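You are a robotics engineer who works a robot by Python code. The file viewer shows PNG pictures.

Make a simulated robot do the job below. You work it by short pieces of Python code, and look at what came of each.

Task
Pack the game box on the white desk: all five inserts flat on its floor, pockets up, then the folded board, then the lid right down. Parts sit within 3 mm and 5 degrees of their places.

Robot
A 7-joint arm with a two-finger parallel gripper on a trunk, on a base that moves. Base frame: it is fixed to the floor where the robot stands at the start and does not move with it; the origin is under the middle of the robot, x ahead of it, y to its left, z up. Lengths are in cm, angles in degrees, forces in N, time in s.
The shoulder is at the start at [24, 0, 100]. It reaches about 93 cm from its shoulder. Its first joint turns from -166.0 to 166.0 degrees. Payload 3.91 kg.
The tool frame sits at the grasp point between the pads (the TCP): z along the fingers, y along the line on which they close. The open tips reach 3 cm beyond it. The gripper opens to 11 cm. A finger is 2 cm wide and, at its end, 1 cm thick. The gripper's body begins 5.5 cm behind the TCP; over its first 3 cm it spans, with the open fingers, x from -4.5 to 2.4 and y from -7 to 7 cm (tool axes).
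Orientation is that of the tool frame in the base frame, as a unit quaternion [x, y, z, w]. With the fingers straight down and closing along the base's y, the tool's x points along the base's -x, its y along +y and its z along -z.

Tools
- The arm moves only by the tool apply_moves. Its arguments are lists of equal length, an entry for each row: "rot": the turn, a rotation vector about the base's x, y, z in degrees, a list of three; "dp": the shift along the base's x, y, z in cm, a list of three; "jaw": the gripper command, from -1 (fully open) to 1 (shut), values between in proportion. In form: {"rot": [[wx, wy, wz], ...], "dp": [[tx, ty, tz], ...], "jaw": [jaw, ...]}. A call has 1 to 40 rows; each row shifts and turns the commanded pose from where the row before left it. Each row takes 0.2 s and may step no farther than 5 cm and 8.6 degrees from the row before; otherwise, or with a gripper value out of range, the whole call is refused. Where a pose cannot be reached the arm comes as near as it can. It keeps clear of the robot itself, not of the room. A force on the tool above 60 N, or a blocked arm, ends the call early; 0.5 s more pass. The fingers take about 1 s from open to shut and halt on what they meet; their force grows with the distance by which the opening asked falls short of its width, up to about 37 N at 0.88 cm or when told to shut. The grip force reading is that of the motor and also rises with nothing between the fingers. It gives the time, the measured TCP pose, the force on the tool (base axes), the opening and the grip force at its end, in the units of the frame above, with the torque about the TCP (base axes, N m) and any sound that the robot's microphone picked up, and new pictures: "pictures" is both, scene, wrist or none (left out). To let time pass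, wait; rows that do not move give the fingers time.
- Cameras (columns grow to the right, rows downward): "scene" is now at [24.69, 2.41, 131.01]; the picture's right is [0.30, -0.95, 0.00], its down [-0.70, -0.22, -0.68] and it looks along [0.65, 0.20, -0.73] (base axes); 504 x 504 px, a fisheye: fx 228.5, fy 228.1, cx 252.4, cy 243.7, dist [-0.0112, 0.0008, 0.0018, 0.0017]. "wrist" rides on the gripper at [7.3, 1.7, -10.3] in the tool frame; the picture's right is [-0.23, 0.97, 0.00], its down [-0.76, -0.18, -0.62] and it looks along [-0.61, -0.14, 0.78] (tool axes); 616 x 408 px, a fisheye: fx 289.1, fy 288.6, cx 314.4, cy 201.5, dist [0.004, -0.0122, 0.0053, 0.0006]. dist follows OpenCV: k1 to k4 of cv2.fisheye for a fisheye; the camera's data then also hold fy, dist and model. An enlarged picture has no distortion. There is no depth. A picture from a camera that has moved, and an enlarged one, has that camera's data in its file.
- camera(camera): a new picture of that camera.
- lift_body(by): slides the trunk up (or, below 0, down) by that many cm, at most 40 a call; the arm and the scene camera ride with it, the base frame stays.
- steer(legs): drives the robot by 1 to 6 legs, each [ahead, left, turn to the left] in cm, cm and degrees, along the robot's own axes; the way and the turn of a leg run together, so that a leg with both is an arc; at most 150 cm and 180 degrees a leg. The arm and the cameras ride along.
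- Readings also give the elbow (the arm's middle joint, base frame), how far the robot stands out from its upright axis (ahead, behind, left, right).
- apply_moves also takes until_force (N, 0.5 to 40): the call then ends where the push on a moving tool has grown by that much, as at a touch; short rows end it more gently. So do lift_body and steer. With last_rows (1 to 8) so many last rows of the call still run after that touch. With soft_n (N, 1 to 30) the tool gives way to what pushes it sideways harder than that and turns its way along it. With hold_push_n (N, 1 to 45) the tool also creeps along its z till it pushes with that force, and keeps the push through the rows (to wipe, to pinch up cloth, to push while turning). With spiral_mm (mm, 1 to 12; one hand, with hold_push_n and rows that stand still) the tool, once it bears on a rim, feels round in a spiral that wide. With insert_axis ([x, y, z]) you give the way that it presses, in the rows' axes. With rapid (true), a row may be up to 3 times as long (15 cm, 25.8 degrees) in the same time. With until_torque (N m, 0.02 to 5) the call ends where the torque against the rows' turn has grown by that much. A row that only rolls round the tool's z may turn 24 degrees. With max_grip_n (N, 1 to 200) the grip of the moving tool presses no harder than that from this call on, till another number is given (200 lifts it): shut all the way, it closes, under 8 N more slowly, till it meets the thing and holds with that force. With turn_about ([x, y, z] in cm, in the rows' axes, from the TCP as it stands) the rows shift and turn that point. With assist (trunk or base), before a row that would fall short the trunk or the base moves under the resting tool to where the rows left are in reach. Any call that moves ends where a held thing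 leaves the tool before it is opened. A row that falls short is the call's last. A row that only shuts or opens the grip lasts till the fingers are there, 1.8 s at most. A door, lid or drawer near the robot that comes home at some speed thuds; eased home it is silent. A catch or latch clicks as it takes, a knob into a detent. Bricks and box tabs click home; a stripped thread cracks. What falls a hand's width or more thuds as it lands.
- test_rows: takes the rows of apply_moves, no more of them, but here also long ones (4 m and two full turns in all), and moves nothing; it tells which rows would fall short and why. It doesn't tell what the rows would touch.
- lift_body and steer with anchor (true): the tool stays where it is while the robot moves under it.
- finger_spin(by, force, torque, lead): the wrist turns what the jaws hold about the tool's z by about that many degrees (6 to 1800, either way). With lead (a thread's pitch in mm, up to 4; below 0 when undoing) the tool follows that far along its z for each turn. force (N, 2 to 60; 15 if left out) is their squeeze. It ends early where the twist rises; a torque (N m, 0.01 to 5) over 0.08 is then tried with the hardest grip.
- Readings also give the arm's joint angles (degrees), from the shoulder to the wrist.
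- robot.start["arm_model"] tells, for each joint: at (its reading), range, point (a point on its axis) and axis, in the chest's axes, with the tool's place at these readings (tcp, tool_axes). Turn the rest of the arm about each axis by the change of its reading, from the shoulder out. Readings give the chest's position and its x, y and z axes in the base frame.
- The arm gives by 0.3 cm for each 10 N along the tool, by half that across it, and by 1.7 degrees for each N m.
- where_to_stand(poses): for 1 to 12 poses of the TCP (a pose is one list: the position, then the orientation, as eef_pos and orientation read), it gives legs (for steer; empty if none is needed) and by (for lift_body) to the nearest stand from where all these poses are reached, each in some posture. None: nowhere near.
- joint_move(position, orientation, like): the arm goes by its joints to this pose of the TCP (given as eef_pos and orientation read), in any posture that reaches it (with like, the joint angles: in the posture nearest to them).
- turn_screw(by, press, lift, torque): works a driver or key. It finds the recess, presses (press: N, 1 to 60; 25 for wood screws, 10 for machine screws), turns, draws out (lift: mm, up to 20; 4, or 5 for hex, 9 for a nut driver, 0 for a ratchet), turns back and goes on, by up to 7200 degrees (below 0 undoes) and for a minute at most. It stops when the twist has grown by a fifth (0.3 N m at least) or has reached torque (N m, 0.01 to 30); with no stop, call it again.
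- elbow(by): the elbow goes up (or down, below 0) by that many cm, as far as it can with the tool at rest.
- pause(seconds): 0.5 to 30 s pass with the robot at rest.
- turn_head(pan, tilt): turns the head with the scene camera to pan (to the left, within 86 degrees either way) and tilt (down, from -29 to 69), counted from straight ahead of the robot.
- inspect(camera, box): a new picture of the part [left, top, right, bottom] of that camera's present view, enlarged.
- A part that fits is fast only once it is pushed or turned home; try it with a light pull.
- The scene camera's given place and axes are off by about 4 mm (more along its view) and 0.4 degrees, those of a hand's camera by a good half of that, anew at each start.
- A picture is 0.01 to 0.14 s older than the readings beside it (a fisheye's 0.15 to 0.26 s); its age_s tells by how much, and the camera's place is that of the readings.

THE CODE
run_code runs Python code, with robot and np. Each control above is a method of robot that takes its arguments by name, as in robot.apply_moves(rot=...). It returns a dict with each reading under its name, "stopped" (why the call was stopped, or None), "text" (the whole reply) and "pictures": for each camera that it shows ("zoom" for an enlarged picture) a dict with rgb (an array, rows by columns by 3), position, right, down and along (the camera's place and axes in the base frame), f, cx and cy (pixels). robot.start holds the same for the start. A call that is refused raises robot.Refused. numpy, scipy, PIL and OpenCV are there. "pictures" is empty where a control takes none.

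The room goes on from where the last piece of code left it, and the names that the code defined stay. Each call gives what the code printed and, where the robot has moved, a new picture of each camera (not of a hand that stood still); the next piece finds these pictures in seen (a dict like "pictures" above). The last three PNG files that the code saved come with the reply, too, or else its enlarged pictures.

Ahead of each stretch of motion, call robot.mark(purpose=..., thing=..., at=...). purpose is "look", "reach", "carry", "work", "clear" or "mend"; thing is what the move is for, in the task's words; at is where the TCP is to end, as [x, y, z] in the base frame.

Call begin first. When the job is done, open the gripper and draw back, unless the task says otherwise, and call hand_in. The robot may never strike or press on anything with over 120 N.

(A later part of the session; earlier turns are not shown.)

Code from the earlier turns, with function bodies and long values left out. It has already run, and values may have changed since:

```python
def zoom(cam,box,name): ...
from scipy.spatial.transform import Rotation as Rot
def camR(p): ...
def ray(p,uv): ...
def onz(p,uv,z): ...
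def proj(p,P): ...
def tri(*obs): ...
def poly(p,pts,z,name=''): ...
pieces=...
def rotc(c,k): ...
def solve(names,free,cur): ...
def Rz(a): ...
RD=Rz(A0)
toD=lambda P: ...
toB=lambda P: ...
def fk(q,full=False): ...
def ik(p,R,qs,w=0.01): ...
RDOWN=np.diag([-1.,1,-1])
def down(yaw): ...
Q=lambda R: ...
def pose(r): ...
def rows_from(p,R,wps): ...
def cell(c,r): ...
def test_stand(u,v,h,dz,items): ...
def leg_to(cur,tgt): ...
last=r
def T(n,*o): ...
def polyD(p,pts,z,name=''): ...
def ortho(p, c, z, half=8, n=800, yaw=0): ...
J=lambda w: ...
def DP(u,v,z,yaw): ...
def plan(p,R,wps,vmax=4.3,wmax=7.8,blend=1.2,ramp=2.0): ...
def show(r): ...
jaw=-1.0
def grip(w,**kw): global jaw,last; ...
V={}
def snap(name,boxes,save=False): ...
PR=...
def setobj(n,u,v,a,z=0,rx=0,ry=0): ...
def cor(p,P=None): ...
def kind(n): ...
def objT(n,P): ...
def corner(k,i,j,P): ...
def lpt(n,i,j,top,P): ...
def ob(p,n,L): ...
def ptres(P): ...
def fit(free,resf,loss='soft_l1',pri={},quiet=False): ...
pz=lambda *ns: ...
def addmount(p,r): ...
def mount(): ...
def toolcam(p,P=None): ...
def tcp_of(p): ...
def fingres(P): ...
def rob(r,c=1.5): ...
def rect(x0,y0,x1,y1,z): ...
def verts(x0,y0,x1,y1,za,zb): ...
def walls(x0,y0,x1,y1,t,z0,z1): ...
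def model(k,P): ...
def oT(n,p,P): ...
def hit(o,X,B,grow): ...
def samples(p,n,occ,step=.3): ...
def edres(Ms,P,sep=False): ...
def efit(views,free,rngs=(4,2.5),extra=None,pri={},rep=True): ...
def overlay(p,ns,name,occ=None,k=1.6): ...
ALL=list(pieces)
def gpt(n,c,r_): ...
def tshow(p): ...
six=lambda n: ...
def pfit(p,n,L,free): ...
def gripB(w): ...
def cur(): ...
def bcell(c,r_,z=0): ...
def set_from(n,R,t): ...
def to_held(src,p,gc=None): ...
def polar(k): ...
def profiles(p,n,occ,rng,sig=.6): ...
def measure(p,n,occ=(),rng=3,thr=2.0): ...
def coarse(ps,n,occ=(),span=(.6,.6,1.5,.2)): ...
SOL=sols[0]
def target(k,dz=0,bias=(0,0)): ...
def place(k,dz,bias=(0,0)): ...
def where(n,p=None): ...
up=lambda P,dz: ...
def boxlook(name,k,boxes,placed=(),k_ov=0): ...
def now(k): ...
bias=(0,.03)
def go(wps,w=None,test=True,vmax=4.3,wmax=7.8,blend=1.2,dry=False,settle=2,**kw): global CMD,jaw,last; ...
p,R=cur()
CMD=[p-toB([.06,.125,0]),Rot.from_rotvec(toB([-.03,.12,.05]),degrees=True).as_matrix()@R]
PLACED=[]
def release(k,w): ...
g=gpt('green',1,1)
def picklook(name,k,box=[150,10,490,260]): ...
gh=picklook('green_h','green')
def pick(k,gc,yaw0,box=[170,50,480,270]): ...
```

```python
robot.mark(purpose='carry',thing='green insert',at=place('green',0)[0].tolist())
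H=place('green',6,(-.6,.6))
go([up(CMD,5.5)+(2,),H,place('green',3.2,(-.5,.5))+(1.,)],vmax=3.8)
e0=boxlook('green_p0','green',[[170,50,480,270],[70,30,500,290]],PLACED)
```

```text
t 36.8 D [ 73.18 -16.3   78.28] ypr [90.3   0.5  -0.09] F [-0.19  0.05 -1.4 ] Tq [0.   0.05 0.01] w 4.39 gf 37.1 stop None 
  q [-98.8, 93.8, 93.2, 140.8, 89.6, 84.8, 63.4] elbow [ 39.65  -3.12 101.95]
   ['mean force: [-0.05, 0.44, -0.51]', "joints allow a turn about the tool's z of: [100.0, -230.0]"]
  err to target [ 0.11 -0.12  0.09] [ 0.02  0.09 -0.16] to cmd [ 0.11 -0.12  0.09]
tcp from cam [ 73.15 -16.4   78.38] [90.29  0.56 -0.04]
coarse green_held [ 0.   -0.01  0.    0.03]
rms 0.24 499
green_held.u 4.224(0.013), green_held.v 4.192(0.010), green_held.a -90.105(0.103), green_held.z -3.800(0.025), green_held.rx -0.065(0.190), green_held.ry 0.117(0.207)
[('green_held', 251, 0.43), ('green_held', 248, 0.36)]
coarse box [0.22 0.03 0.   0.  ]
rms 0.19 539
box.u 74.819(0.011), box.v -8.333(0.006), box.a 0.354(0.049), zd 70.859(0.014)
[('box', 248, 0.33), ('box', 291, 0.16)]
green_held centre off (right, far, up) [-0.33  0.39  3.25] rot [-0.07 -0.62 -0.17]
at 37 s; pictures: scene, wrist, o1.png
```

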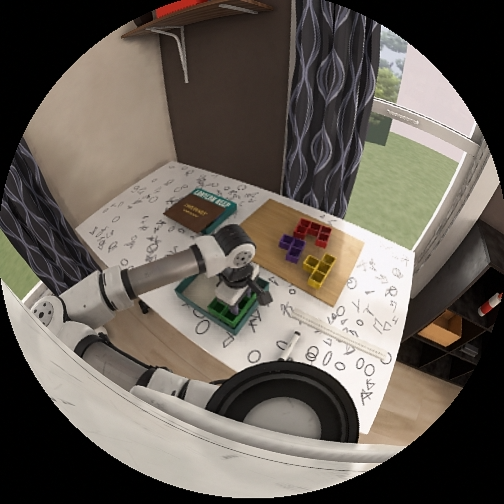

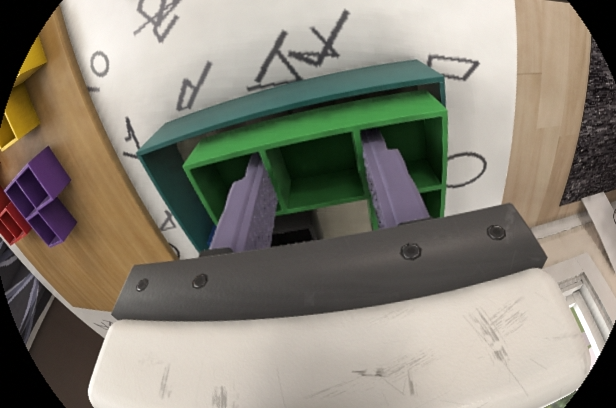

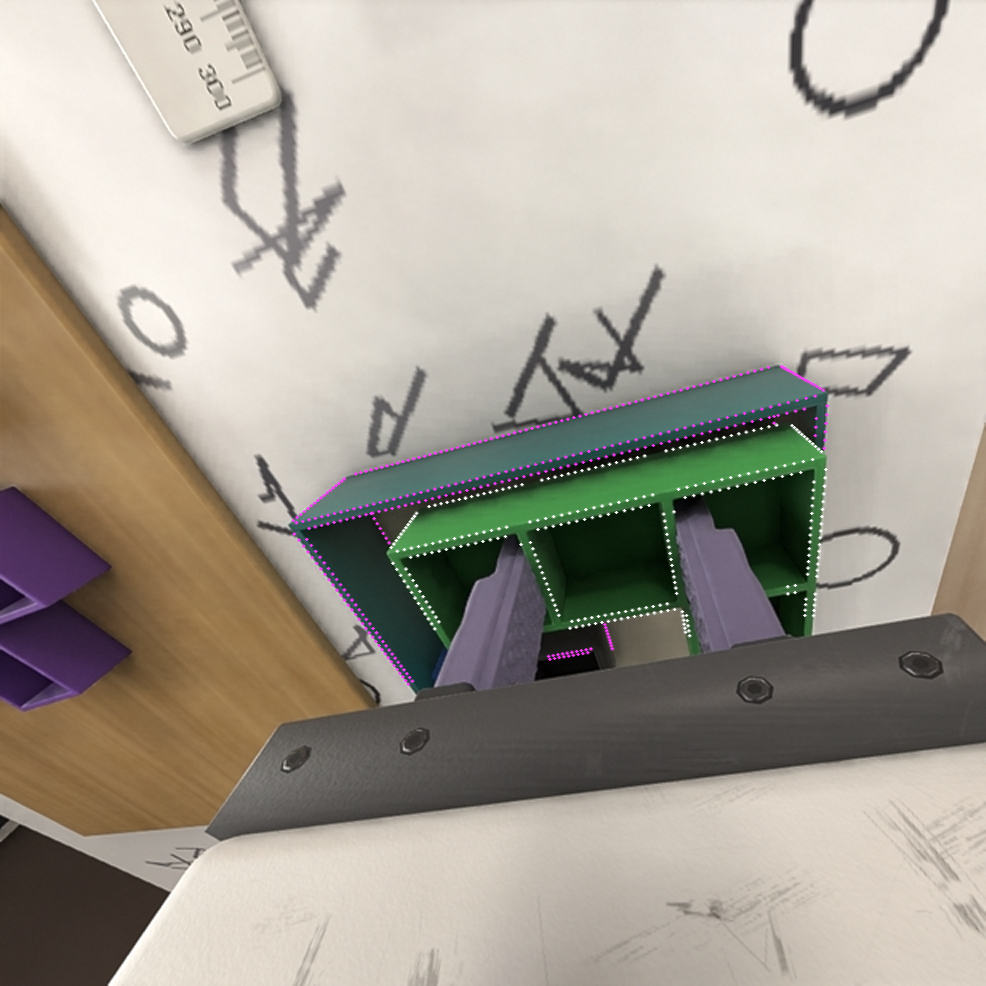

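```python
PR['green_held.rx']=.15
bias=(.1,-.15)
go([place('green',.6,bias)+(.8,),place('green',-.1,bias)],vmax=.5,blend=.6,settle=1,until_force=4);now('green')
e1=boxlook('green_p1','green',[[170,50,480,270],[70,30,500,290]],PLACED)
```

```text
t 39.0 D [ 72.74 -16.82  75.13] ypr [90.3   0.5  -0.09] F [ 0.55 -0.26  1.3 ] Tq [ 0.03  0.01 -0.01] w 4.39 gf 37.3 stop stopped in row 7: the force on the tool changed by as much as was asked; the commanded pose now lies on the row's line, as far along as the tool got 
  q [-98.7, 92.0, 98.9, 141.5, 95.3, 82.7, 62.3] elbow [ 39.29  -3.18 100.73]
   ["joints allow a turn about the tool's z of: [110.0, -240.0]", "stopped in row 7: the force on the tool changed by as much as was asked; the commanded pose now lies on the row's line, as far along as the tool got"]
  err to target [0.1  0.09 0.12] [-0.32  0.19 -0.21] to cmd [0.1  0.09 0.  ]
green_held centre off (right, far, up) [ 0.03 -0.06  0.01] rot [-0.19 -0.32 -0.21]
tcp from cam [ 72.71 -16.76  75.15] [90.25  0.47  0.08]
coarse green_held [0.12 0.01 0.17 0.  ]
rms 0.27 265
green_held.u 4.219(0.044), green_held.v 4.237(0.018), green_held.a -89.653(0.182), green_held.z -3.873(0.039), green_held.rx -1.417(0.527), green_held.ry 0.580(0.291)
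[('green_held', 123, 0.23), ('green_held', 142, 0.26)]
coarse box [0.02 0.11 0.   0.  ]
rms 0.18 490
box.u 74.831(0.009), box.v -8.189(0.006), box.a 0.302(0.052), zd 70.788(0.012)
[('box', 208, 0.37), ('box', 282, 0.2)]
green_held centre off (right, far, up) [ 0.16 -0.08  0.07] rot [-0.65 -1.89  0.3 ]
at 39 s; pictures: scene, wrist, o1.png
```

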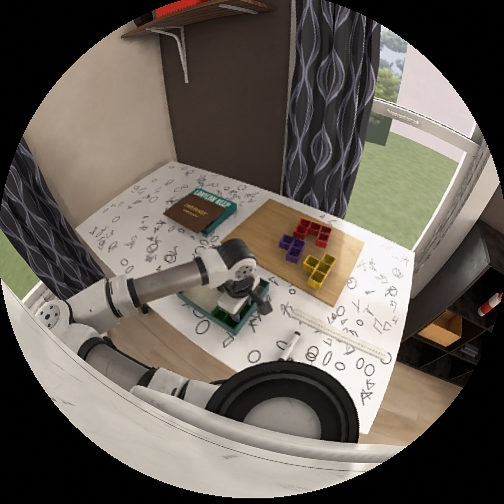

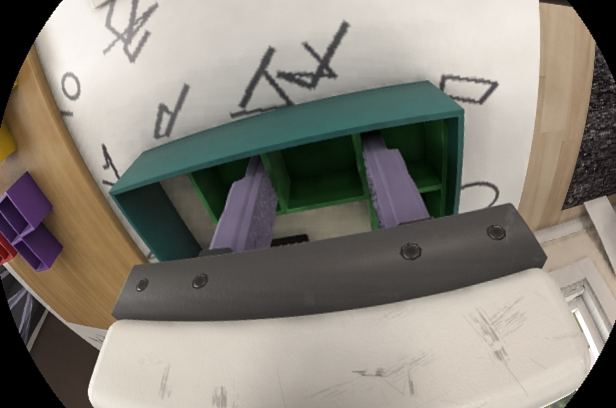

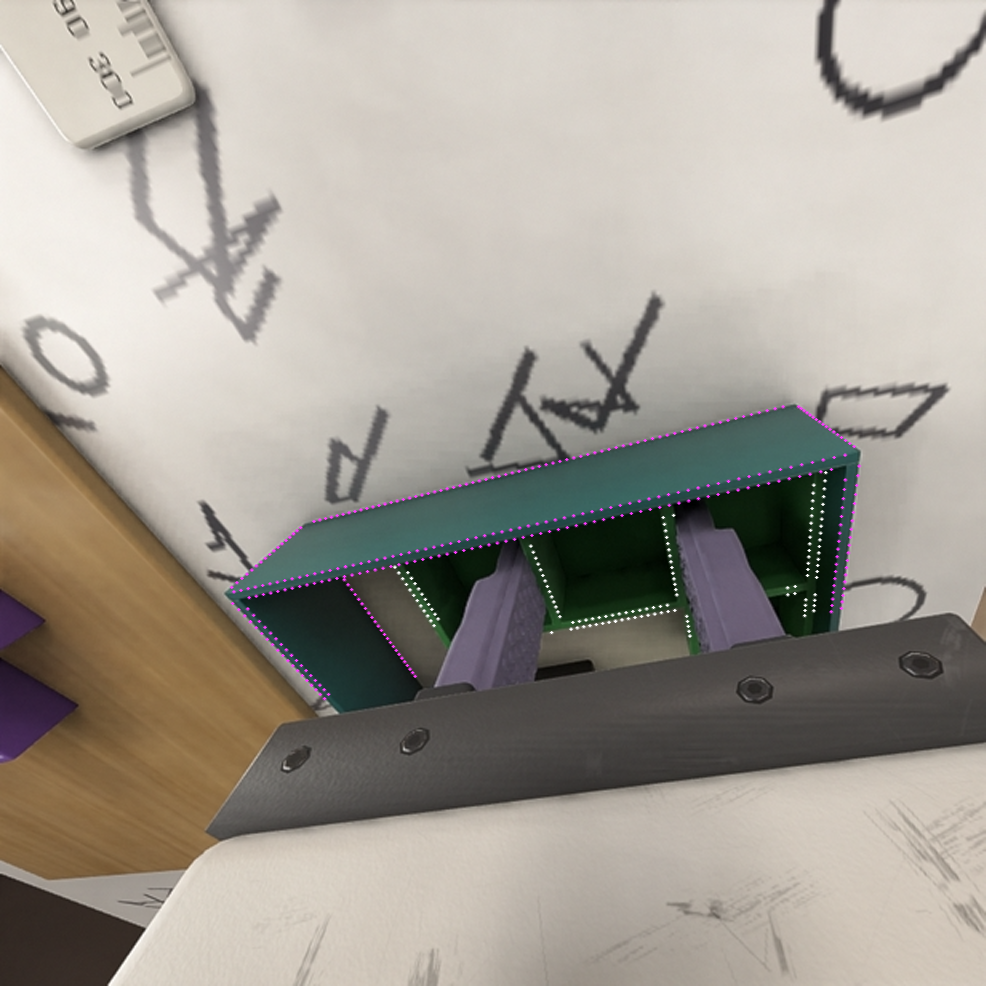

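```python
setobj('green_held',4.224,4.192,-90.1,-3.8,.1,.1)
release('green',6.2)
g=gpt('purple',.025,1);print(g)
robot.mark(purpose='reach',thing='purple insert',at=toB(g+[0,0,1]).tolist())
go([up(CMD,6.3)+(2.2,),DP(g[0],g[1],80,PR['purple.a'])],settle=1)
ph=picklook('purple_h','purple')
```

```text
t 39.7 D [ 72.73 -16.82  75.13] ypr [90.3   0.5  -0.09] F [ 0.13 -0.66  0.5 ] Tq [-0.01 -0.01 -0.02] w 6.21 gf 0.0 stop None 
  q [-98.7, 92.0, 98.9, 141.5, 95.3, 82.7, 62.3] elbow [ 39.48  -3.23 100.66]
   ['mean force: [0.18, 0.15, -0.03]', "joints allow a turn about the tool's z of: [110.0, -240.0]"]
[102.04 -15.37  74.76]
t 43.3 D [102.12 -15.28  80.18] ypr [ 5.4   0.49 -0.14] F [0.42 0.4  0.  ] Tq [ 0.    0.01 -0.01] w 6.21 gf 0.1 stop None 
  q [-53.0, 93.1, 91.8, 89.9, 86.6, 88.5, 153.3] elbow [ 67.45  -5.27 101.8 ]
   ["joints allow a turn about the tool's z of: [10.0, -330.0]"]
  err to target [0.05 0.07 0.17] [-0.27  0.41 -0.22] to cmd [0.05 0.07 0.17]
tcp from cam [102.09 -15.29  80.17] [ 5.42  0.43 -0.23]
coarse purple [-0.02 -0.1  -0.25  0.1 ]
rms 0.16 297
purple.u 97.830(0.012), purple.v -15.760(0.011), purple.a 5.254(0.135), purple.z 0.104(0.028)
[('purple', 297, 0.21)]
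at 43 s; pictures: scene, wrist, o1.png
```

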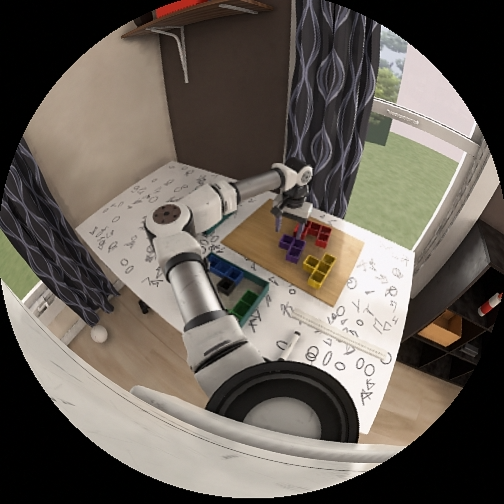

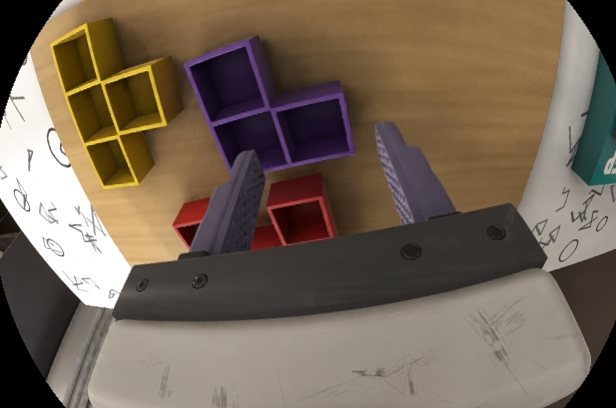

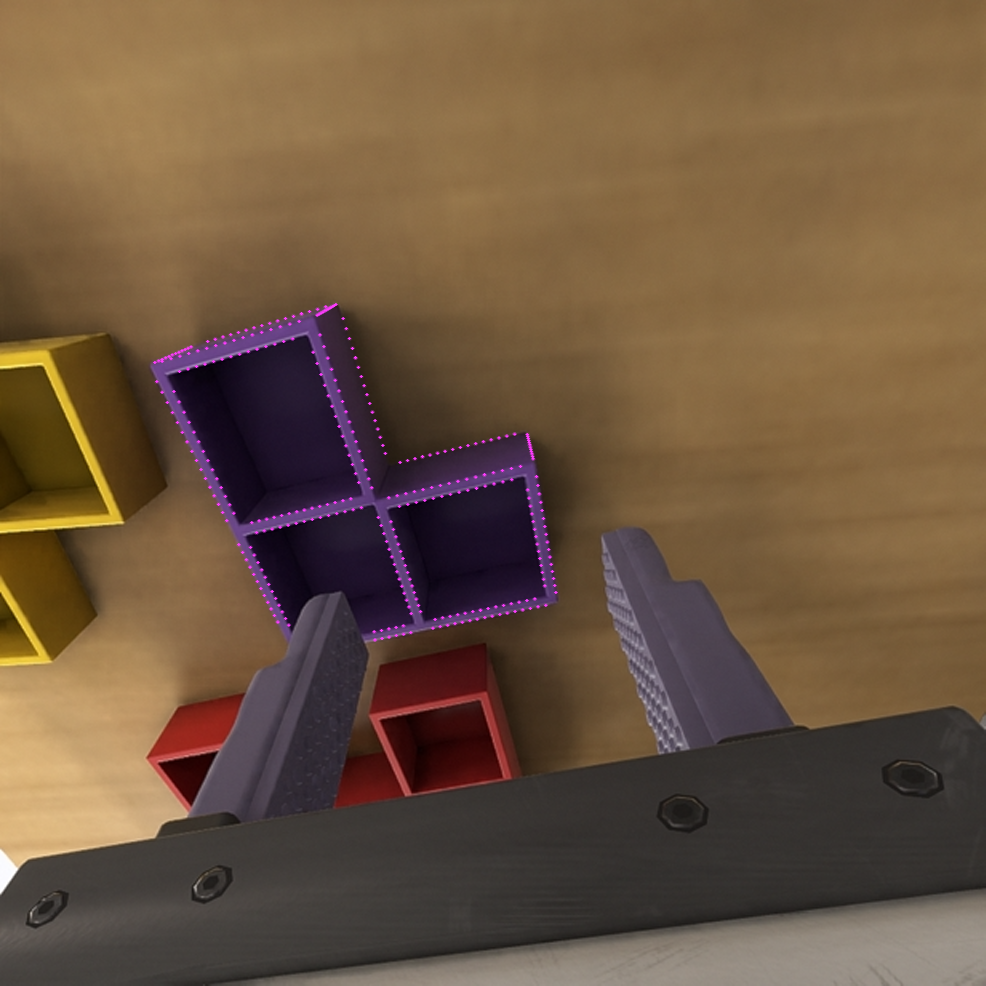

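```python
yz=snap('yel_far',[[40,10,200,195]]);coarse(yz,'yellow',['purple'],(.6,.6,1.5,0));efit([(yz[0],['yellow'],['purple'])],pz('yellow'),rngs=(3,2))
s3=zoom('scene',[200,250,280,335],'s3.png')
pg=pick('purple',(.025,1),0,[130,30,420,260])
```

```text
coarse yellow [ 0.1  -0.18 -0.5   0.  ]
rms 0.29 413
yellow.u 93.495(0.009), yellow.v -26.303(0.012), yellow.a -4.088(0.121)
[('yellow', 413, 0.48)]
s3.png (504, 504, 3) {'position': array([ 58.66, -19.83, 130.78]), 'right': array([ 0.75, -0.66,  0.  ]), 'down': array([-0.48, -0.55, -0.68]), 'along': array([ 0.45,  0.51, -0.73]), 'f': 1244.6, 'cx': 326.0, 'cy': -34.2, 'age_s': 0.166}
[102.02 -15.48  74.86]
t 44.8 D [102.11 -15.5   75.84] ypr [ 5.18  0.25 -0.07] F [0.86 0.48 0.5 ] Tq [ 0.01 -0.01 -0.03] w 6.21 gf 0.1 stop None 
  q [-52.9, 89.3, 94.4, 90.0, 90.5, 85.8, 153.2] elbow [67.51 -5.26 99.32]
   ["joints allow a turn about the tool's z of: [10.0, -330.0]"]
  err to target [ 0.06 -0.01 -0.06] [-0.16  0.21 -0.15] to cmd [ 0.06 -0.01 -0.06]
t 46.1 D [102.11 -15.52  75.85] ypr [ 5.18  0.25 -0.07] F [ 0.27  0.23 -0.5 ] Tq [ 0.    0.01 -0.01] w 4.18 gf 37.5 stop None 
  q [-52.9, 89.3, 94.4, 90.1, 90.5, 85.8, 153.2] elbow [67.51 -5.26 99.32]
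   ['mean force: [-0.12, 0.04, 0.03]', "joints allow a turn about the tool's z of: [10.0, -330.0]"]
coarse purple_held [-0.04 -0.02  0.    0.  ]
rms 0.21 266
purple_held.u -4.288(0.010), purple_held.v 0.081(0.011), purple_held.a 0.166(0.119), purple_held.z -3.978(0.021), purple_held.rx 0.115(0.225), purple_held.ry -0.255(0.185)
[('purple_held', 266, 0.32)]
at 46 s; pictures: scene, wrist, s3.png, o1.png
```

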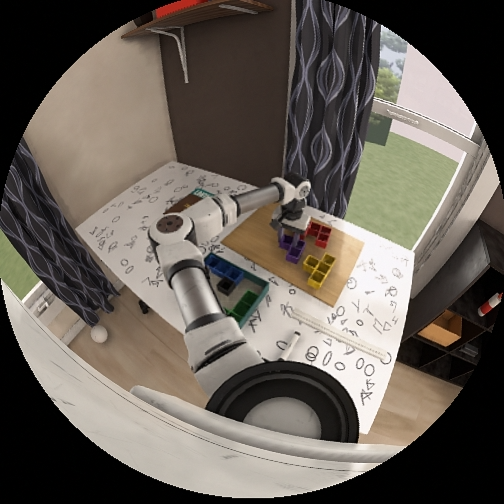

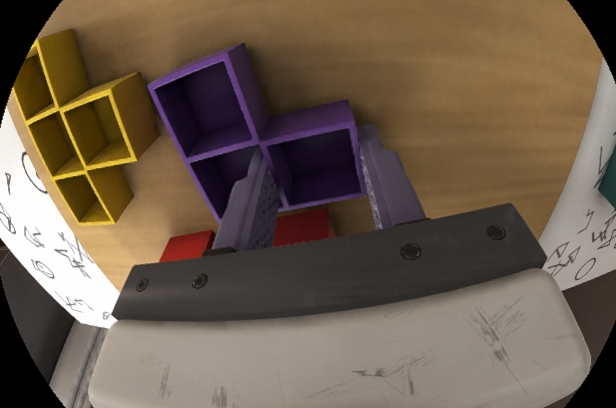

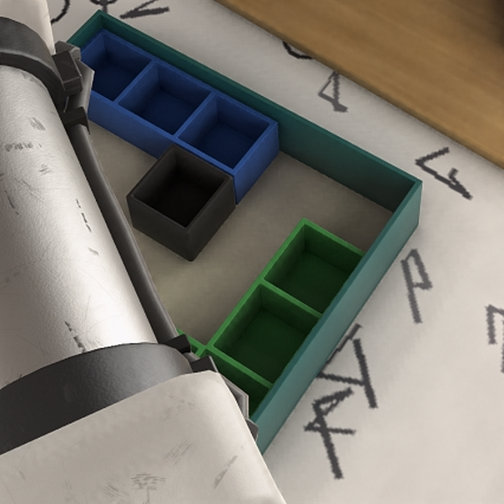

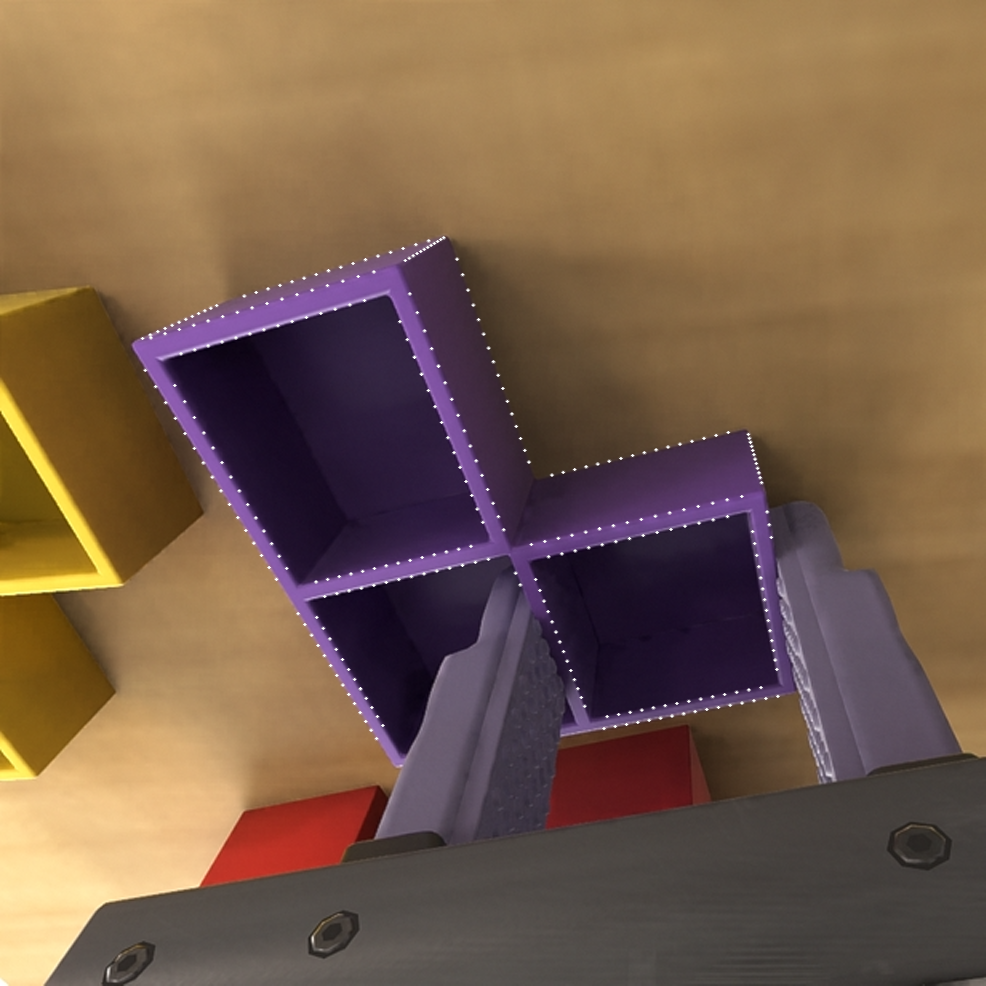

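```python
REL={'blue':(-.07,.07,0),'green':(.15,-.07,-.15)}
def sync_placed():
    for k,(a,b,ang) in REL.items():
        R,t=target(k,0,(a,b));m=np.r_[np.mean(pieces[k],0)*PR['p'],0];R2=Rz(ang)@R;set_from(k+'_in',R2,t+R@m-R2@m)
def boxlook(name,k,boxes,held=True,fitp=()):
    z=snap(name,boxes);tshow(z[0]);n=k+'_held';occ=['box',n]+PLACED;sync_placed()
    if held: coarse(z[:1],n,['box'],(.2,.2,.6,.1));efit([(p,[n],['box']) for p in z],six(n),rngs=(3,2))
    coarse(z[-1:],'box',occ,(.3,.3,.6,0));efit([(p,['box'],occ) for p in z],pz('box')+['zd'],rngs=(3,2));sync_placed()
    for m in fitp: efit([(p,[m+'_in'],occ) for p in z],pz(m+'_in'),rngs=(4,3,2));where(m+'_in')
    where(n,z[0]);overlay(z[-1],occ,'o1.png');return z
robot.mark(purpose='carry',thing='purple insert',at=place('purple',0)[0].tolist())
go([up(CMD,5.5)+(2,),place('purple',6),place('purple',4.4)+(.6,)],vmax=3.8)
e0=boxlook('purple_p0','purple',[[130,30,420,260],[110,0,500,280]],fitp=['green'])
```

```text
t 50.4 D [77.27 -8.15 79.58] ypr [89.73  0.48  0.07] F [-0.22  0.69 -0.5 ] Tq [0.02 0.03 0.  ] w 4.18 gf 37.1 stop None 
  q [-95.4, 94.6, 91.7, 124.7, 86.6, 85.8, 76.7] elbow [ 41.64  -2.67 102.6 ]
   ['mean force: [0.08, 0.05, -0.54]', "joints allow a turn about the tool's z of: [90.0, -250.0]"]
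  err to target [ 0.22  0.08 -0.03] [-0.3   0.17 -0.34] to cmd [ 0.22  0.08 -0.03]
tcp from cam [77.23 -7.99 79.57] [89.8   0.55  0.05]
coarse purple_held [-0.    0.01 -0.   -0.02]
rms 0.2 534
purple_held.u -4.286(0.009), purple_held.v 0.092(0.009), purple_held.a 0.168(0.098), purple_held.z -3.995(0.017), purple_held.rx 0.219(0.186), purple_held.ry -0.219(0.153)
[('purple_held', 267, 0.26), ('purple_held', 267, 0.22)]
coarse box [ 0.01 -0.03 -0.1   0.  ]
rms 0.25 418
box.u 74.798(0.008), box.v -8.246(0.007), box.a 0.320(0.067), zd 70.704(0.011)
[('box', 98, 0.65), ('box', 320, 0.25)]
rms 0.24 398
green_in.u 68.470(0.006), green_in.v -12.608(0.007), green_in.a 0.202(0.067)
[('green_in', 96, 0.3), ('green_in', 302, 0.35)]
green_in centre off (right, far, up) [ 0.13 -0.06 -0.  ] rot [ 0.    0.   -0.12]
purple_held centre off (right, far, up) [-0.1   0.22  4.43] rot [-0.27 -0.33 -0.36]
at 50 s; pictures: scene, wrist, o1.png
```

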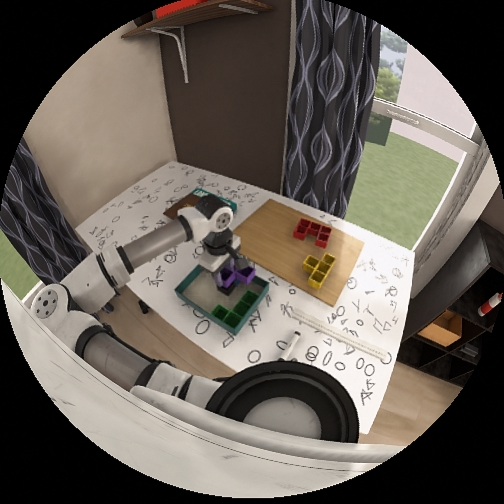

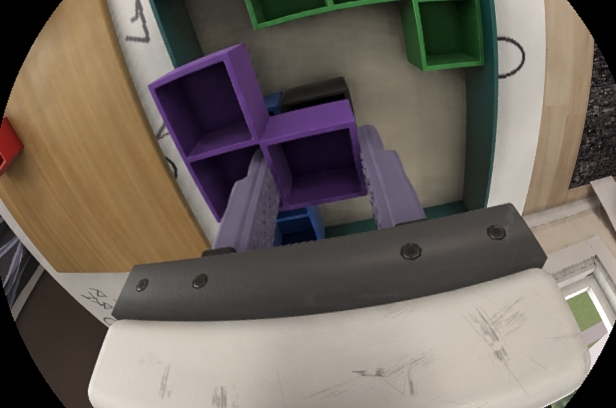

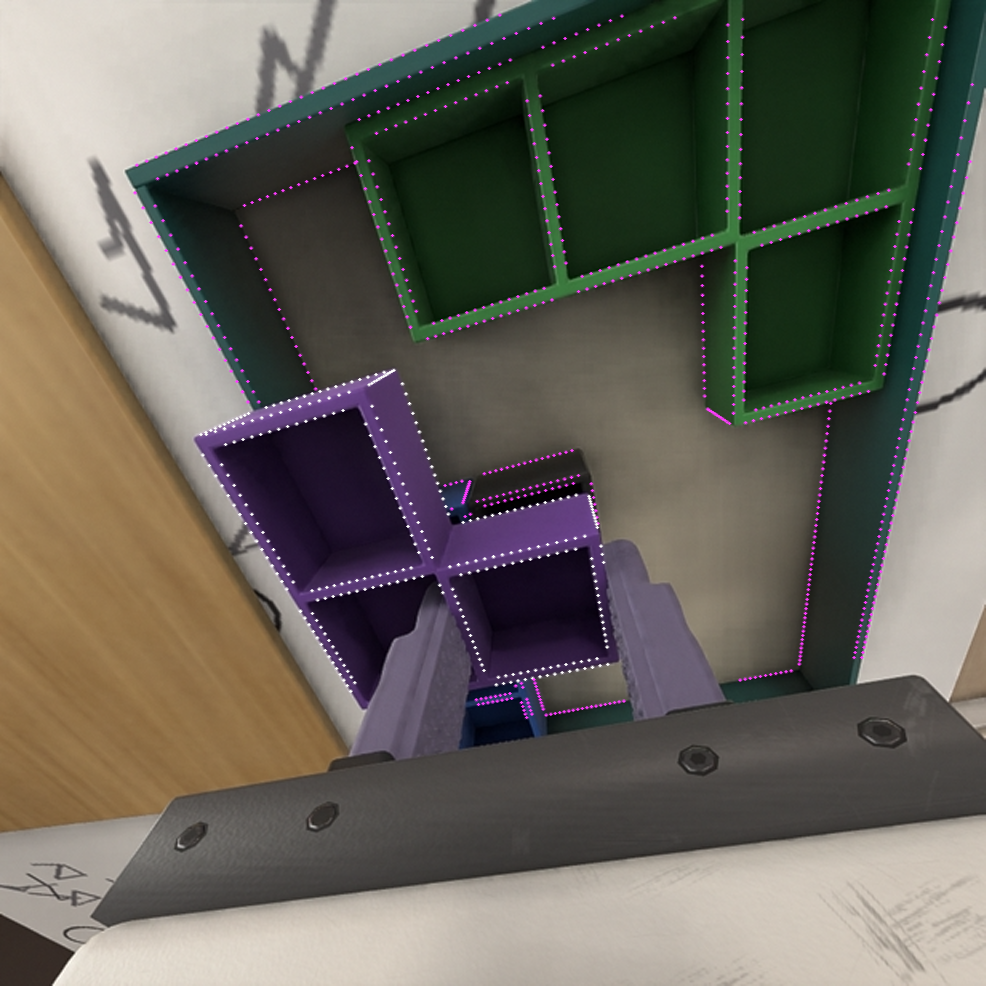

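```python
def target(k,dz=0,bias=(0,0)):
    Rb,tb=objT('box',PR);q,cs=SOL[k];c,r_=np.array(cs[0])-rotc(pieces[k],q)[0]
    return Rb@Rz(90*q),Rb@[(c-2)*PR['p']+bias[0],(r_-1.5)*PR['p']+bias[1],PR['bf']+dz]+tb
for k in pieces:
    R,t=target(k);Rb,tb=objT('box',PR);print(k,[tuple((((R@[c*4.2,r_*4.2,0]+t-tb)@Rb)[:2]/4.2+[2,1.5]).round(2).tolist()) for c,r_ in pieces[k]])
REL['green']=(.13,-.06,-.12)
bias=(0,-.08)
robot.mark(purpose='carry',thing='purple insert',at=place('purple',0)[0].tolist())
go([place('purple',4.4,(-.5,-.08))+(1.6,),place('purple',4.3,bias)+(.4,)],blend=.8)
e0=boxlook('purple_p0','purple',[[130,30,420,260],[110,0,500,280]],fitp=['green'])
```

```text
green [(3.0, -0.0), (4.0, -0.0), (4.0, 1.0), (4.0, 2.0)]
red [(1.0, 0.0), (0.0, 0.0), (0.0, 1.0), (0.0, 2.0), (1.0, 2.0)]
purple [(3.0, 2.0), (3.0, 3.0), (4.0, 3.0)]
yellow [(3.0, 1.0), (2.0, 1.0), (1.0, 1.0), (2.0, -0.0)]
blue [(2.0, 3.0), (1.0, 3.0), (0.0, 3.0)]
t 51.9 D [ 77.04 -12.37  79.54] ypr [89.73  0.48  0.07] F [ 0.42  0.4  -0.7 ] Tq [0.   0.01 0.  ] w 4.18 gf 37.5 stop None 
  q [-94.1, 95.0, 91.8, 130.7, 86.8, 85.3, 69.4] elbow [ 42.37  -2.48 102.92]
   ['mean force: [0.1, -0.31, -0.37]', "joints allow a turn about the tool's z of: [100.0, -240.0]"]
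  err to target [0.13 0.02 0.15] [-0.31  0.24 -0.39] to cmd [0.13 0.02 0.15]
tcp from cam [ 77.06 -12.31  79.58] [89.76  0.53  0.02]
coarse purple_held [ 0.01 -0.01 -0.1   0.  ]
rms 0.21 532
purple_held.u -4.281(0.009), purple_held.v 0.093(0.009), purple_held.a 0.116(0.098), purple_held.z -3.990(0.017), purple_held.rx 0.207(0.187), purple_held.ry -0.209(0.156)
[('purple_held', 267, 0.29), ('purple_held', 265, 0.26)]
coarse box [-0.07 -0.01  0.1   0.  ]
rms 0.27 519
box.u 74.732(0.017), box.v -8.257(0.004), box.a 0.401(0.038), zd 70.724(0.024)
[('box', 177, 0.69), ('box', 342, 0.32)]
rms 0.33 552
green_in.u 68.422(0.006), green_in.v -12.604(0.008), green_in.a 0.252(0.068)
[('green_in', 205, 0.64), ('green_in', 347, 0.57)]
green_in centre off (right, far, up) [ 0.11 -0.05 -0.  ] rot [ 0.    0.   -0.15]
purple_held centre off (right, far, up) [0.02 0.08 4.43] rot [-0.22 -0.32 -0.53]
at 52 s; pictures: scene, wrist, o1.png
```

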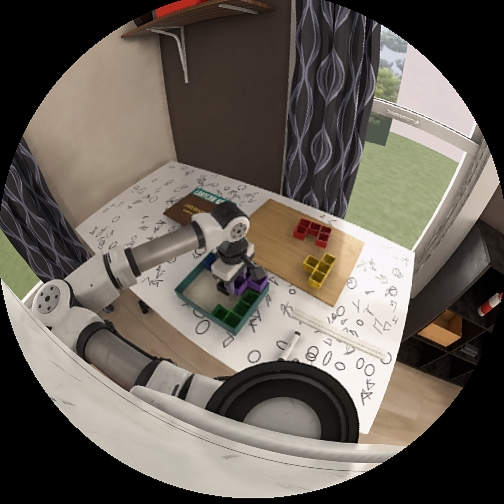

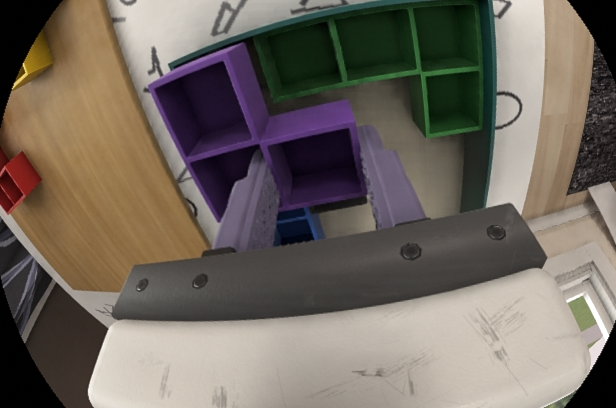

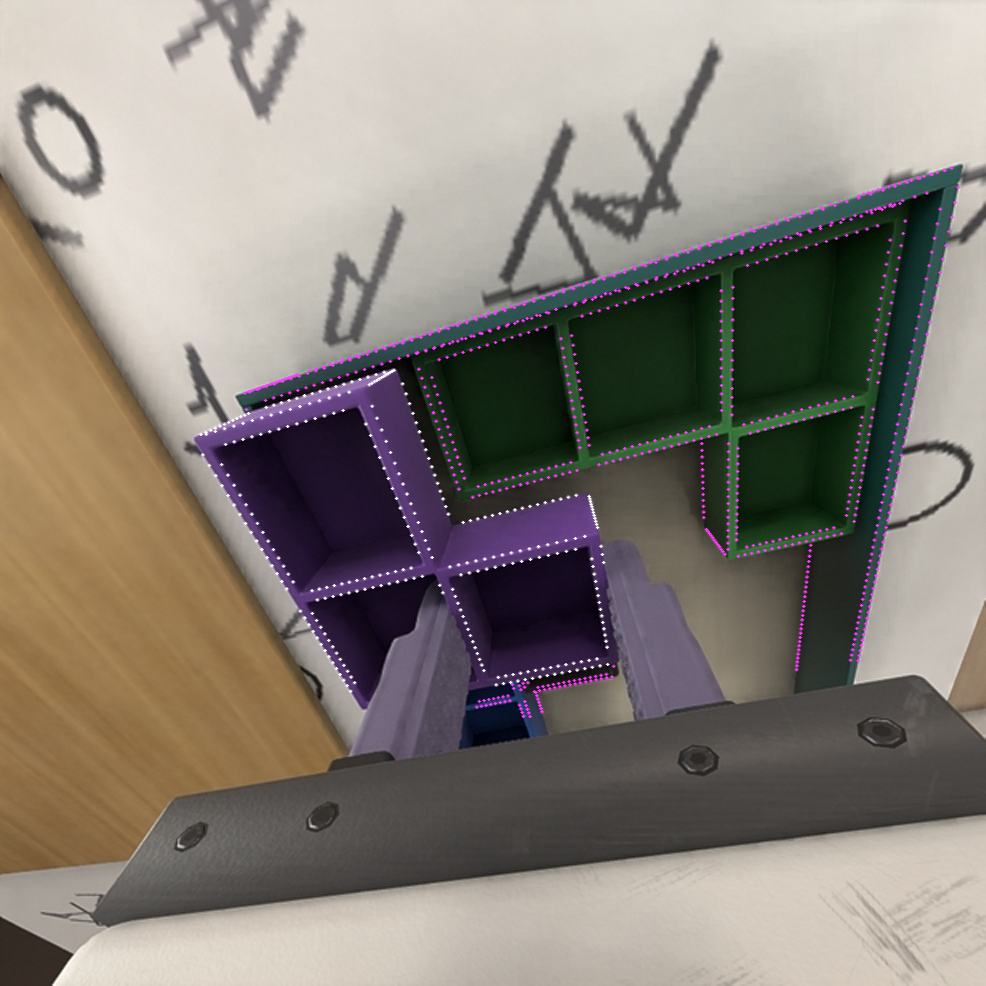

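```python
def oT(n,p,P):
    bn=(p or {}).get('bx','box')
    if n=='box': return objT(bn,P)
    if n.endswith('_in'):
        k=kind(n);Rb,tb=objT(bn,P);q,cs=SOL[k];R=Rz(90*q+P[n+'.a']);m=np.r_[np.mean(pieces[k],0)*P['p'],0]
        c=np.r_[(np.mean(cs,0)-[2,1.5])*P['p']+[P[n+'.u'],P[n+'.v']],P['bf']+P[n+'.z']]
        return Rb@R,Rb@(c-R@m)+tb
    R,t=objT(n,P)
    if n.endswith('_held'):
        tp,Rt=tcp_of(p);M=Rt@RDOWN@RD.T;return M@R,M@t+tp
    return R,t
setobj('blue_in',-.07,.07,0);setobj('green_in',.12,-.05,-.1)
def newbx(name,ps):
    for k in six(''): PR[name+k]=PR['box'+k]
    for p in ps: p['bx']=name
BV=[]
for i,(key,pl,held,u,v,z) in enumerate([('drop',[],[],74.6,-8.46,70.8),('blue_p0',[],['blue_held'],74.555,-8.478,70.767),('green_p0',['blue_in'],['green_held'],74.819,-8.333,70.859),('green_p1',['blue_in'],['green_held'],74.831,-8.189,70.788),('purple_p0',PLACED,['purple_held'],74.77,-8.257,70.8)]):
    ps=V[key]['z'];newbx(f'box_{i}',ps);setobj(f'box_{i}',u,v,.35,z-PR['zd'])
    BV+=[(p,['box']+list(pl),['box']+list(pl)+held) for p in ps]
fr=sum([six(f'box_{i}') for i in range(5)],[])
tiltpri=lambda ns:{n+x:(0,.15) for n in ns for x in('.rx','.ry')}
efit(BV,fr+['bL','bW','bH','bt','bf','kw','kh','kt']+pz('green_in'),rngs=(5,4,3,2),extra=lambda P:np.r_[(P['bL']-P['bW']-4.2)/.003],pri=tiltpri([f'box_{i}' for i in range(5)]),rep=False)
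for k in six(''): PR['box'+k]=PR['box_4'+k]
where('purple_held',e0[0]);overlay(e0[1],['box','purple_held']+PLACED,'o1.png')
```

```text
rms 0.18 3545
box_0.u 74.781(0.026), box_0.v -8.459(0.007), box_0.a 0.434(0.043), box_0.z 0.336(0.042), box_0.rx 0.148(0.098), box_0.ry -0.039(0.083), box_1.u 74.730(0.027), box_1.v -8.442(0.017), box_1.a 0.292(0.058), box_1.z 0.320(0.044), box_1.rx -0.018(0.137), box_1.ry -0.015(0.097), box_2.u 74.775(0.013), box_2.v -8.505(0.027), box_2.a 0.352(0.062), box_2.z 0.422(0.042), box_2.rx 0.001(0.095), box_2.ry 0.001(0.142), box_3.u 74.785(0.012), box_3.v -8.374(0.029), box_3.a 0.291(0.074), box_3.z 0.302(0.041), box_3.rx -0.052(0.102), box_3.ry -0.002(0.137), box_4.u 74.715(0.015), box_4.v -8.354(0.017), box_4.a 0.381(0.037), box_4.z 0.285(0.033), box_4.rx 0.260(0.075), box_4.ry -0.096(0.107), bL 21.572(0.035), bW 17.372(0.035), bH 4.367(0.025), bt 0.274(0.004), bf 0.398(0.026), kw 3.899(0.027), kh 3.526(0.028), kt 0.070(0.018), green_in.u 0.030(0.017), green_in.v 0.037(0.018), green_in.a -0.052(0.072)
purple_held centre off (right, far, up) [-0.1   0.11  4.22] rot [-0.32 -0.58 -0.51]
at 52 s; pictures: o1.png
```

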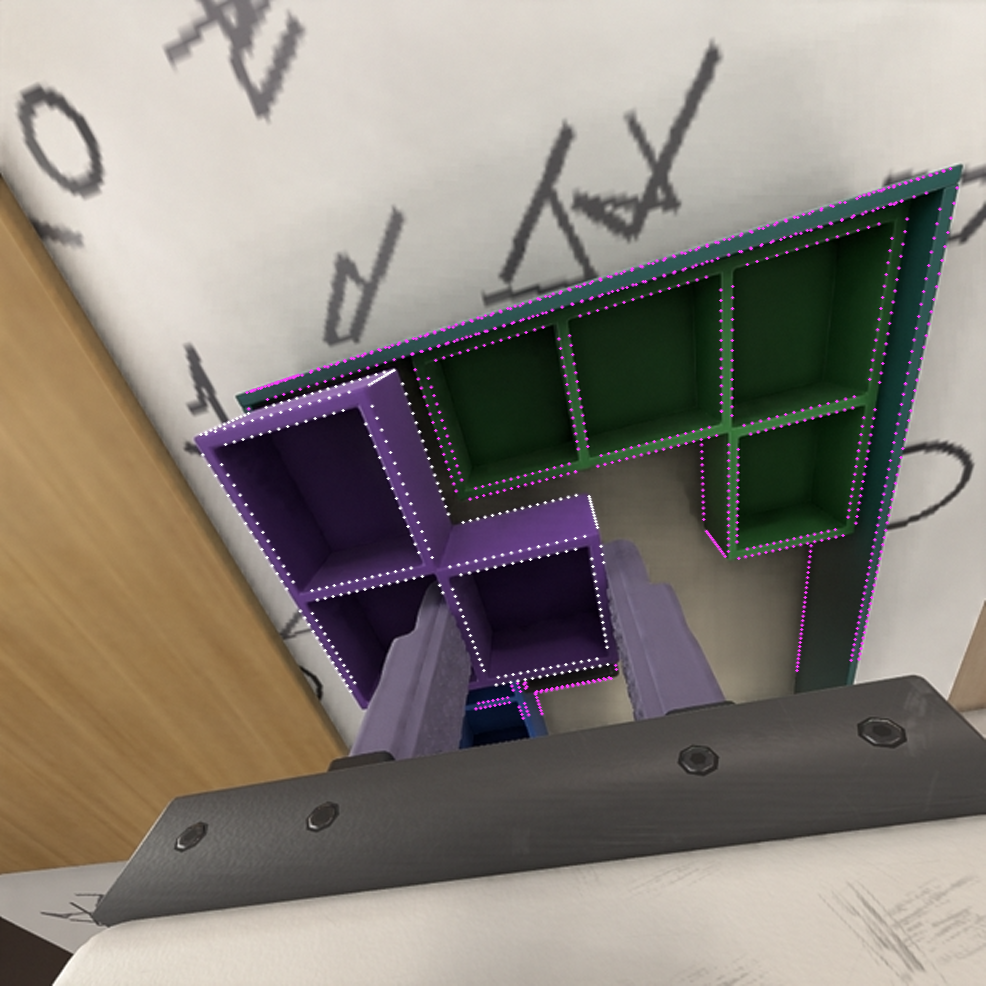

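```python
PR.update(bL=21.62,bW=17.42,bH=4.37,bt=.28,bf=.38,kw=4.0,kh=3.45,kt=.2)
PR['zd']=70.98;PR['box.z']=PR['box.rx']=PR['box.ry']=0;PR['box.v']=-8.335
def placey(k,dz,bias=(0,0),dyaw=0):
    p,R=place(k,dz,bias);Rg,tg=target(k,dz,bias);c=Rg@np.r_[np.mean(pieces[k],0)*PR['p'],0]+tg
    return c+Rz(dyaw)@(p-c),Rz(dyaw)@R
def boxlook(name,k,boxes,held=True,fitp=()):
    z=snap(name,boxes);tshow(z[0]);n=k+'_held';occ=['box',n]+PLACED
    if held: coarse(z[:1],n,['box'],(.2,.2,.6,.1));efit([(p,[n],['box']) for p in z],six(n),rngs=(3,2),rep=False)
    coarse(z[-1:],'box',occ,(.3,.3,.6,0))
    efit([(p,['box']+PLACED,occ) for p in z],six('box')+pz(*[m+'_in' for m in fitp]),rngs=(4,3,2),pri=tiltpri(['box']),rep=False)
    where(n,z[0]);overlay(z[-1],occ,'o1.png');return z
go([placey('purple',4.15,(-.1,-.3),.35),placey('purple',3.6,(-.1,-.3),.35),placey('purple',3.35,(.03,-.05),.35)+(.2,)],vmax=.3,blend=.6,until_force=5)
e1=boxlook('purple_p1','purple',[[130,30,420,260],[110,0,500,280]],held=False,fitp=['green'])
```

```text
t 53.7 D [ 77.07 -12.37  78.57] ypr [90.14  0.64  0.09] F [ 0.15  0.17 -1.  ] Tq [-0.   -0.05  0.  ] w 4.18 gf 36.8 stop None 
  q [-94.1, 94.5, 92.9, 131.0, 87.9, 84.7, 68.6] elbow [ 42.26  -2.21 102.17]
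   ['mean force: [0.08, 0.23, -0.38]', "joints allow a turn about the tool's z of: [100.0, -240.0]"]
  err to target [ 0.17 -0.07  0.01] [-0.46  0.32 -0.35] to cmd [ 0.17 -0.07  0.01]
tcp from cam [ 77.04 -12.54  78.7 ] [90.26  0.67  0.12]
coarse box [ 0.11 -0.09  0.    0.  ]
rms 0.29 1069
box.u 74.754(0.010), box.v -8.397(0.006), box.a 0.401(0.040), box.z -0.057(0.013), box.rx 0.457(0.082), box.ry 0.076(0.102), green_in.u 0.052(0.006), green_in.v 0.014(0.012), green_in.a -0.089(0.080)
purple_held centre off (right, far, up) [0.06 0.04 3.47] rot [-0.25 -0.91 -0.03]
at 54 s; pictures: scene, wrist, o1.png
```

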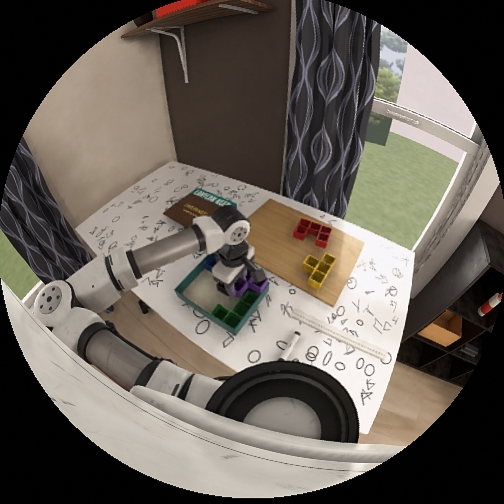

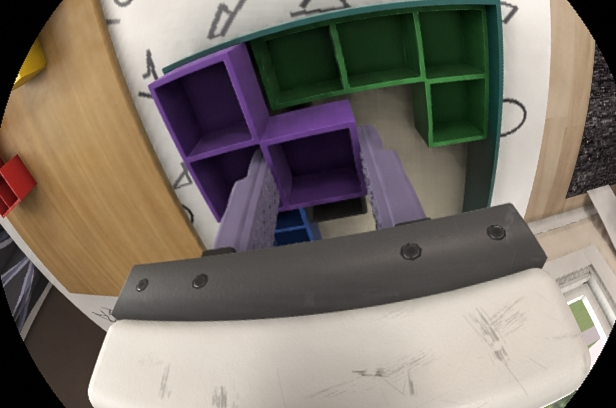

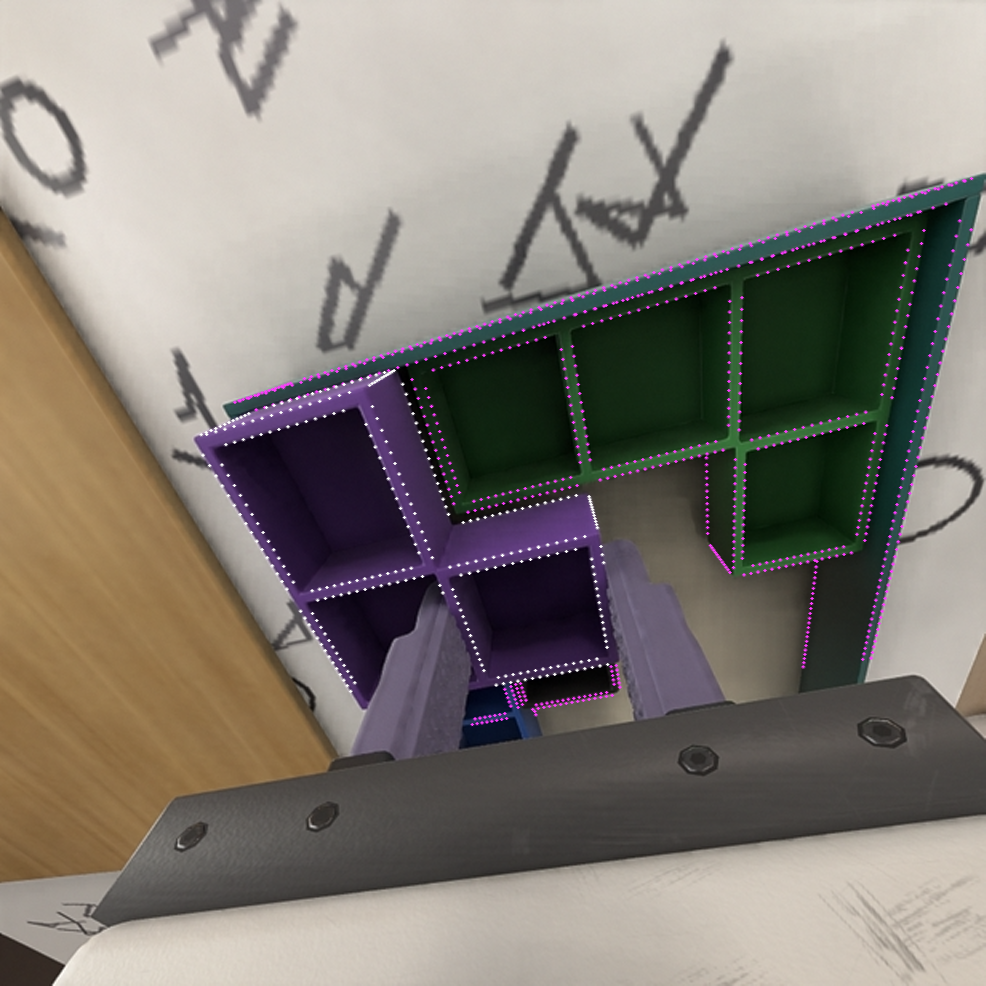

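```python
go([up(CMD,-1.0)+(.3,),up(CMD,-3.6)],vmax=.5,blend=.6,until_force=4,settle=1);now('purple')
```

```text
t 56.1 D [ 77.11 -12.59  75.36] ypr [90.14  0.57 -0.  ] F [0.08 0.29 0.4 ] Tq [ 0.02 -0.05 -0.02] w 4.18 gf 37.2 stop None 
  q [-93.4, 92.3, 97.9, 130.6, 92.8, 82.3, 68.1] elbow [ 42.64  -2.35 100.84]
   ["joints allow a turn about the tool's z of: [100.0, -240.0]"]
  err to target [ 0.29 -0.04  0.26] [-0.4   0.23 -0.29] to cmd [ 0.29 -0.04  0.26]
purple_held centre off (right, far, up) [0.05 0.17 0.12] rot [-0.16 -0.85  0.04]
at 56 s; pictures: scene, wrist
```

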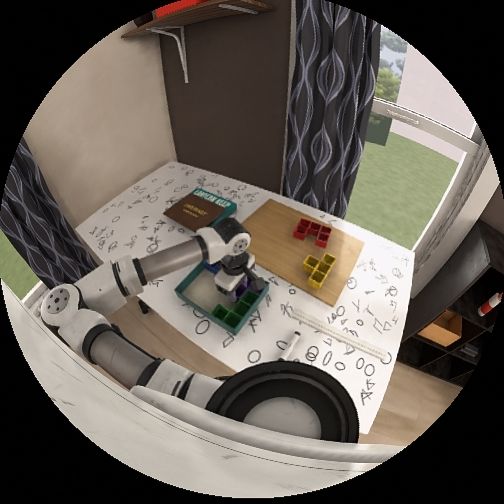

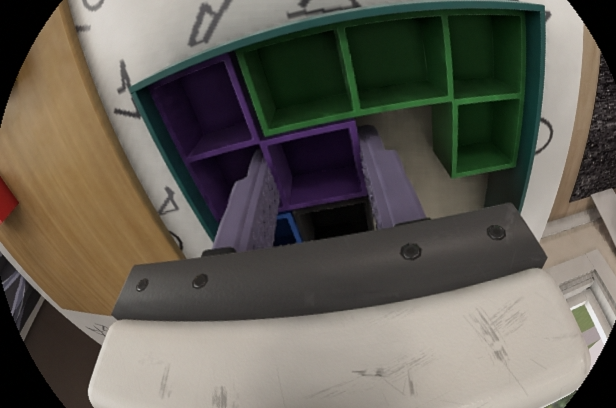

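```python
def release(k,w):
    n=k+'_in';setobj(n,0,0,0);PLACED.append(n)
    robot.mark(purpose='clear',thing=k+' insert',at=(CMD[0]+[0,0,5]).tolist());grip(w)
def seatlook(name,boxes,fitp):
    z=snap(name,boxes);occ=['box']+PLACED
    coarse(z[-1:],'box',occ,(.4,.4,.8,0))
    efit([(p,occ,occ) for p in z],six('box')+pz(*[m+'_in' for m in fitp])+[m+'_in.z' for m in fitp],rngs=(5,4,3,2),pri=tiltpri(['box']),rep=False)
    overlay(z[-1],occ,'o2.png');return z
release('purple',6.2)
sp=seatlook('purple_s',[[120,20,330,240],[330,0,560,220],[115,0,560,260]],['purple','green'])
g=gpt('red',1,1);print(g)
robot.mark(purpose='reach',thing='red insert',at=toB(g+[0,0,1]).tolist())
go([up(CMD,6.3)+(2.2,),DP(g[0],g[1],80,PR['red.a'])],settle=1)
rh=picklook('red_h','red')
```

```text
t 57.1 D [ 77.13 -12.42  75.31] ypr [90.14  0.57 -0.  ] F [-0.08  0.44 -0.3 ] Tq [-0.02  0.02  0.  ] w 6.17 gf 0.1 stop None 
  q [-93.5, 92.3, 98.0, 130.6, 93.0, 82.2, 68.1] elbow [ 42.64  -2.35 100.84]
   ['mean force: [0.21, -0.05, 0.68]', "joints allow a turn about the tool's z of: [100.0, -240.0]"]
coarse box [0.01 0.03 0.   0.  ]
rms 0.22 1742
box.u 74.779(0.006), box.v -8.430(0.004), box.a 0.414(0.023), box.z -0.049(0.008), box.rx -0.076(0.051), box.ry -0.017(0.079), purple_in.u 0.017(0.007), purple_in.v 0.082(0.012), purple_in.a 0.083(0.090), green_in.u 0.024(0.005), green_in.v -0.051(0.009), green_in.a -0.151(0.053), purple_in.z -0.076(0.017), green_in.z -0.073(0.012)
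[113.68 -21.01  74.76]
t 60.6 D [113.88 -21.04  80.06] ypr [5.88 0.56 0.11] F [-0.1   0.03  0.1 ] Tq [-0.02 -0.    0.01] w 6.17 gf 0.1 stop None 
  q [-30.4, 92.1, 92.6, 62.4, 86.7, 89.3, 157.6] elbow [ 78.42 -13.94 101.14]
   ["joints allow a turn about the tool's z of: [10.0, -330.0]"]
  err to target [0.13 0.04 0.01] [-0.04  0.68 -0.06] to cmd [0.13 0.04 0.01]
tcp from cam [113.81 -20.97  80.01] [5.99 0.68 0.03]
coarse red [ 0.37 -0.12 -0.75  0.15]
rms 0.21 457
red.u 109.411(0.008), red.v -17.392(0.006), red.a 5.384(0.068), red.z 0.170(0.017)
[('red', 457, 0.2)]
at 61 s; pictures: scene, wrist, o2.png, o1.png
```

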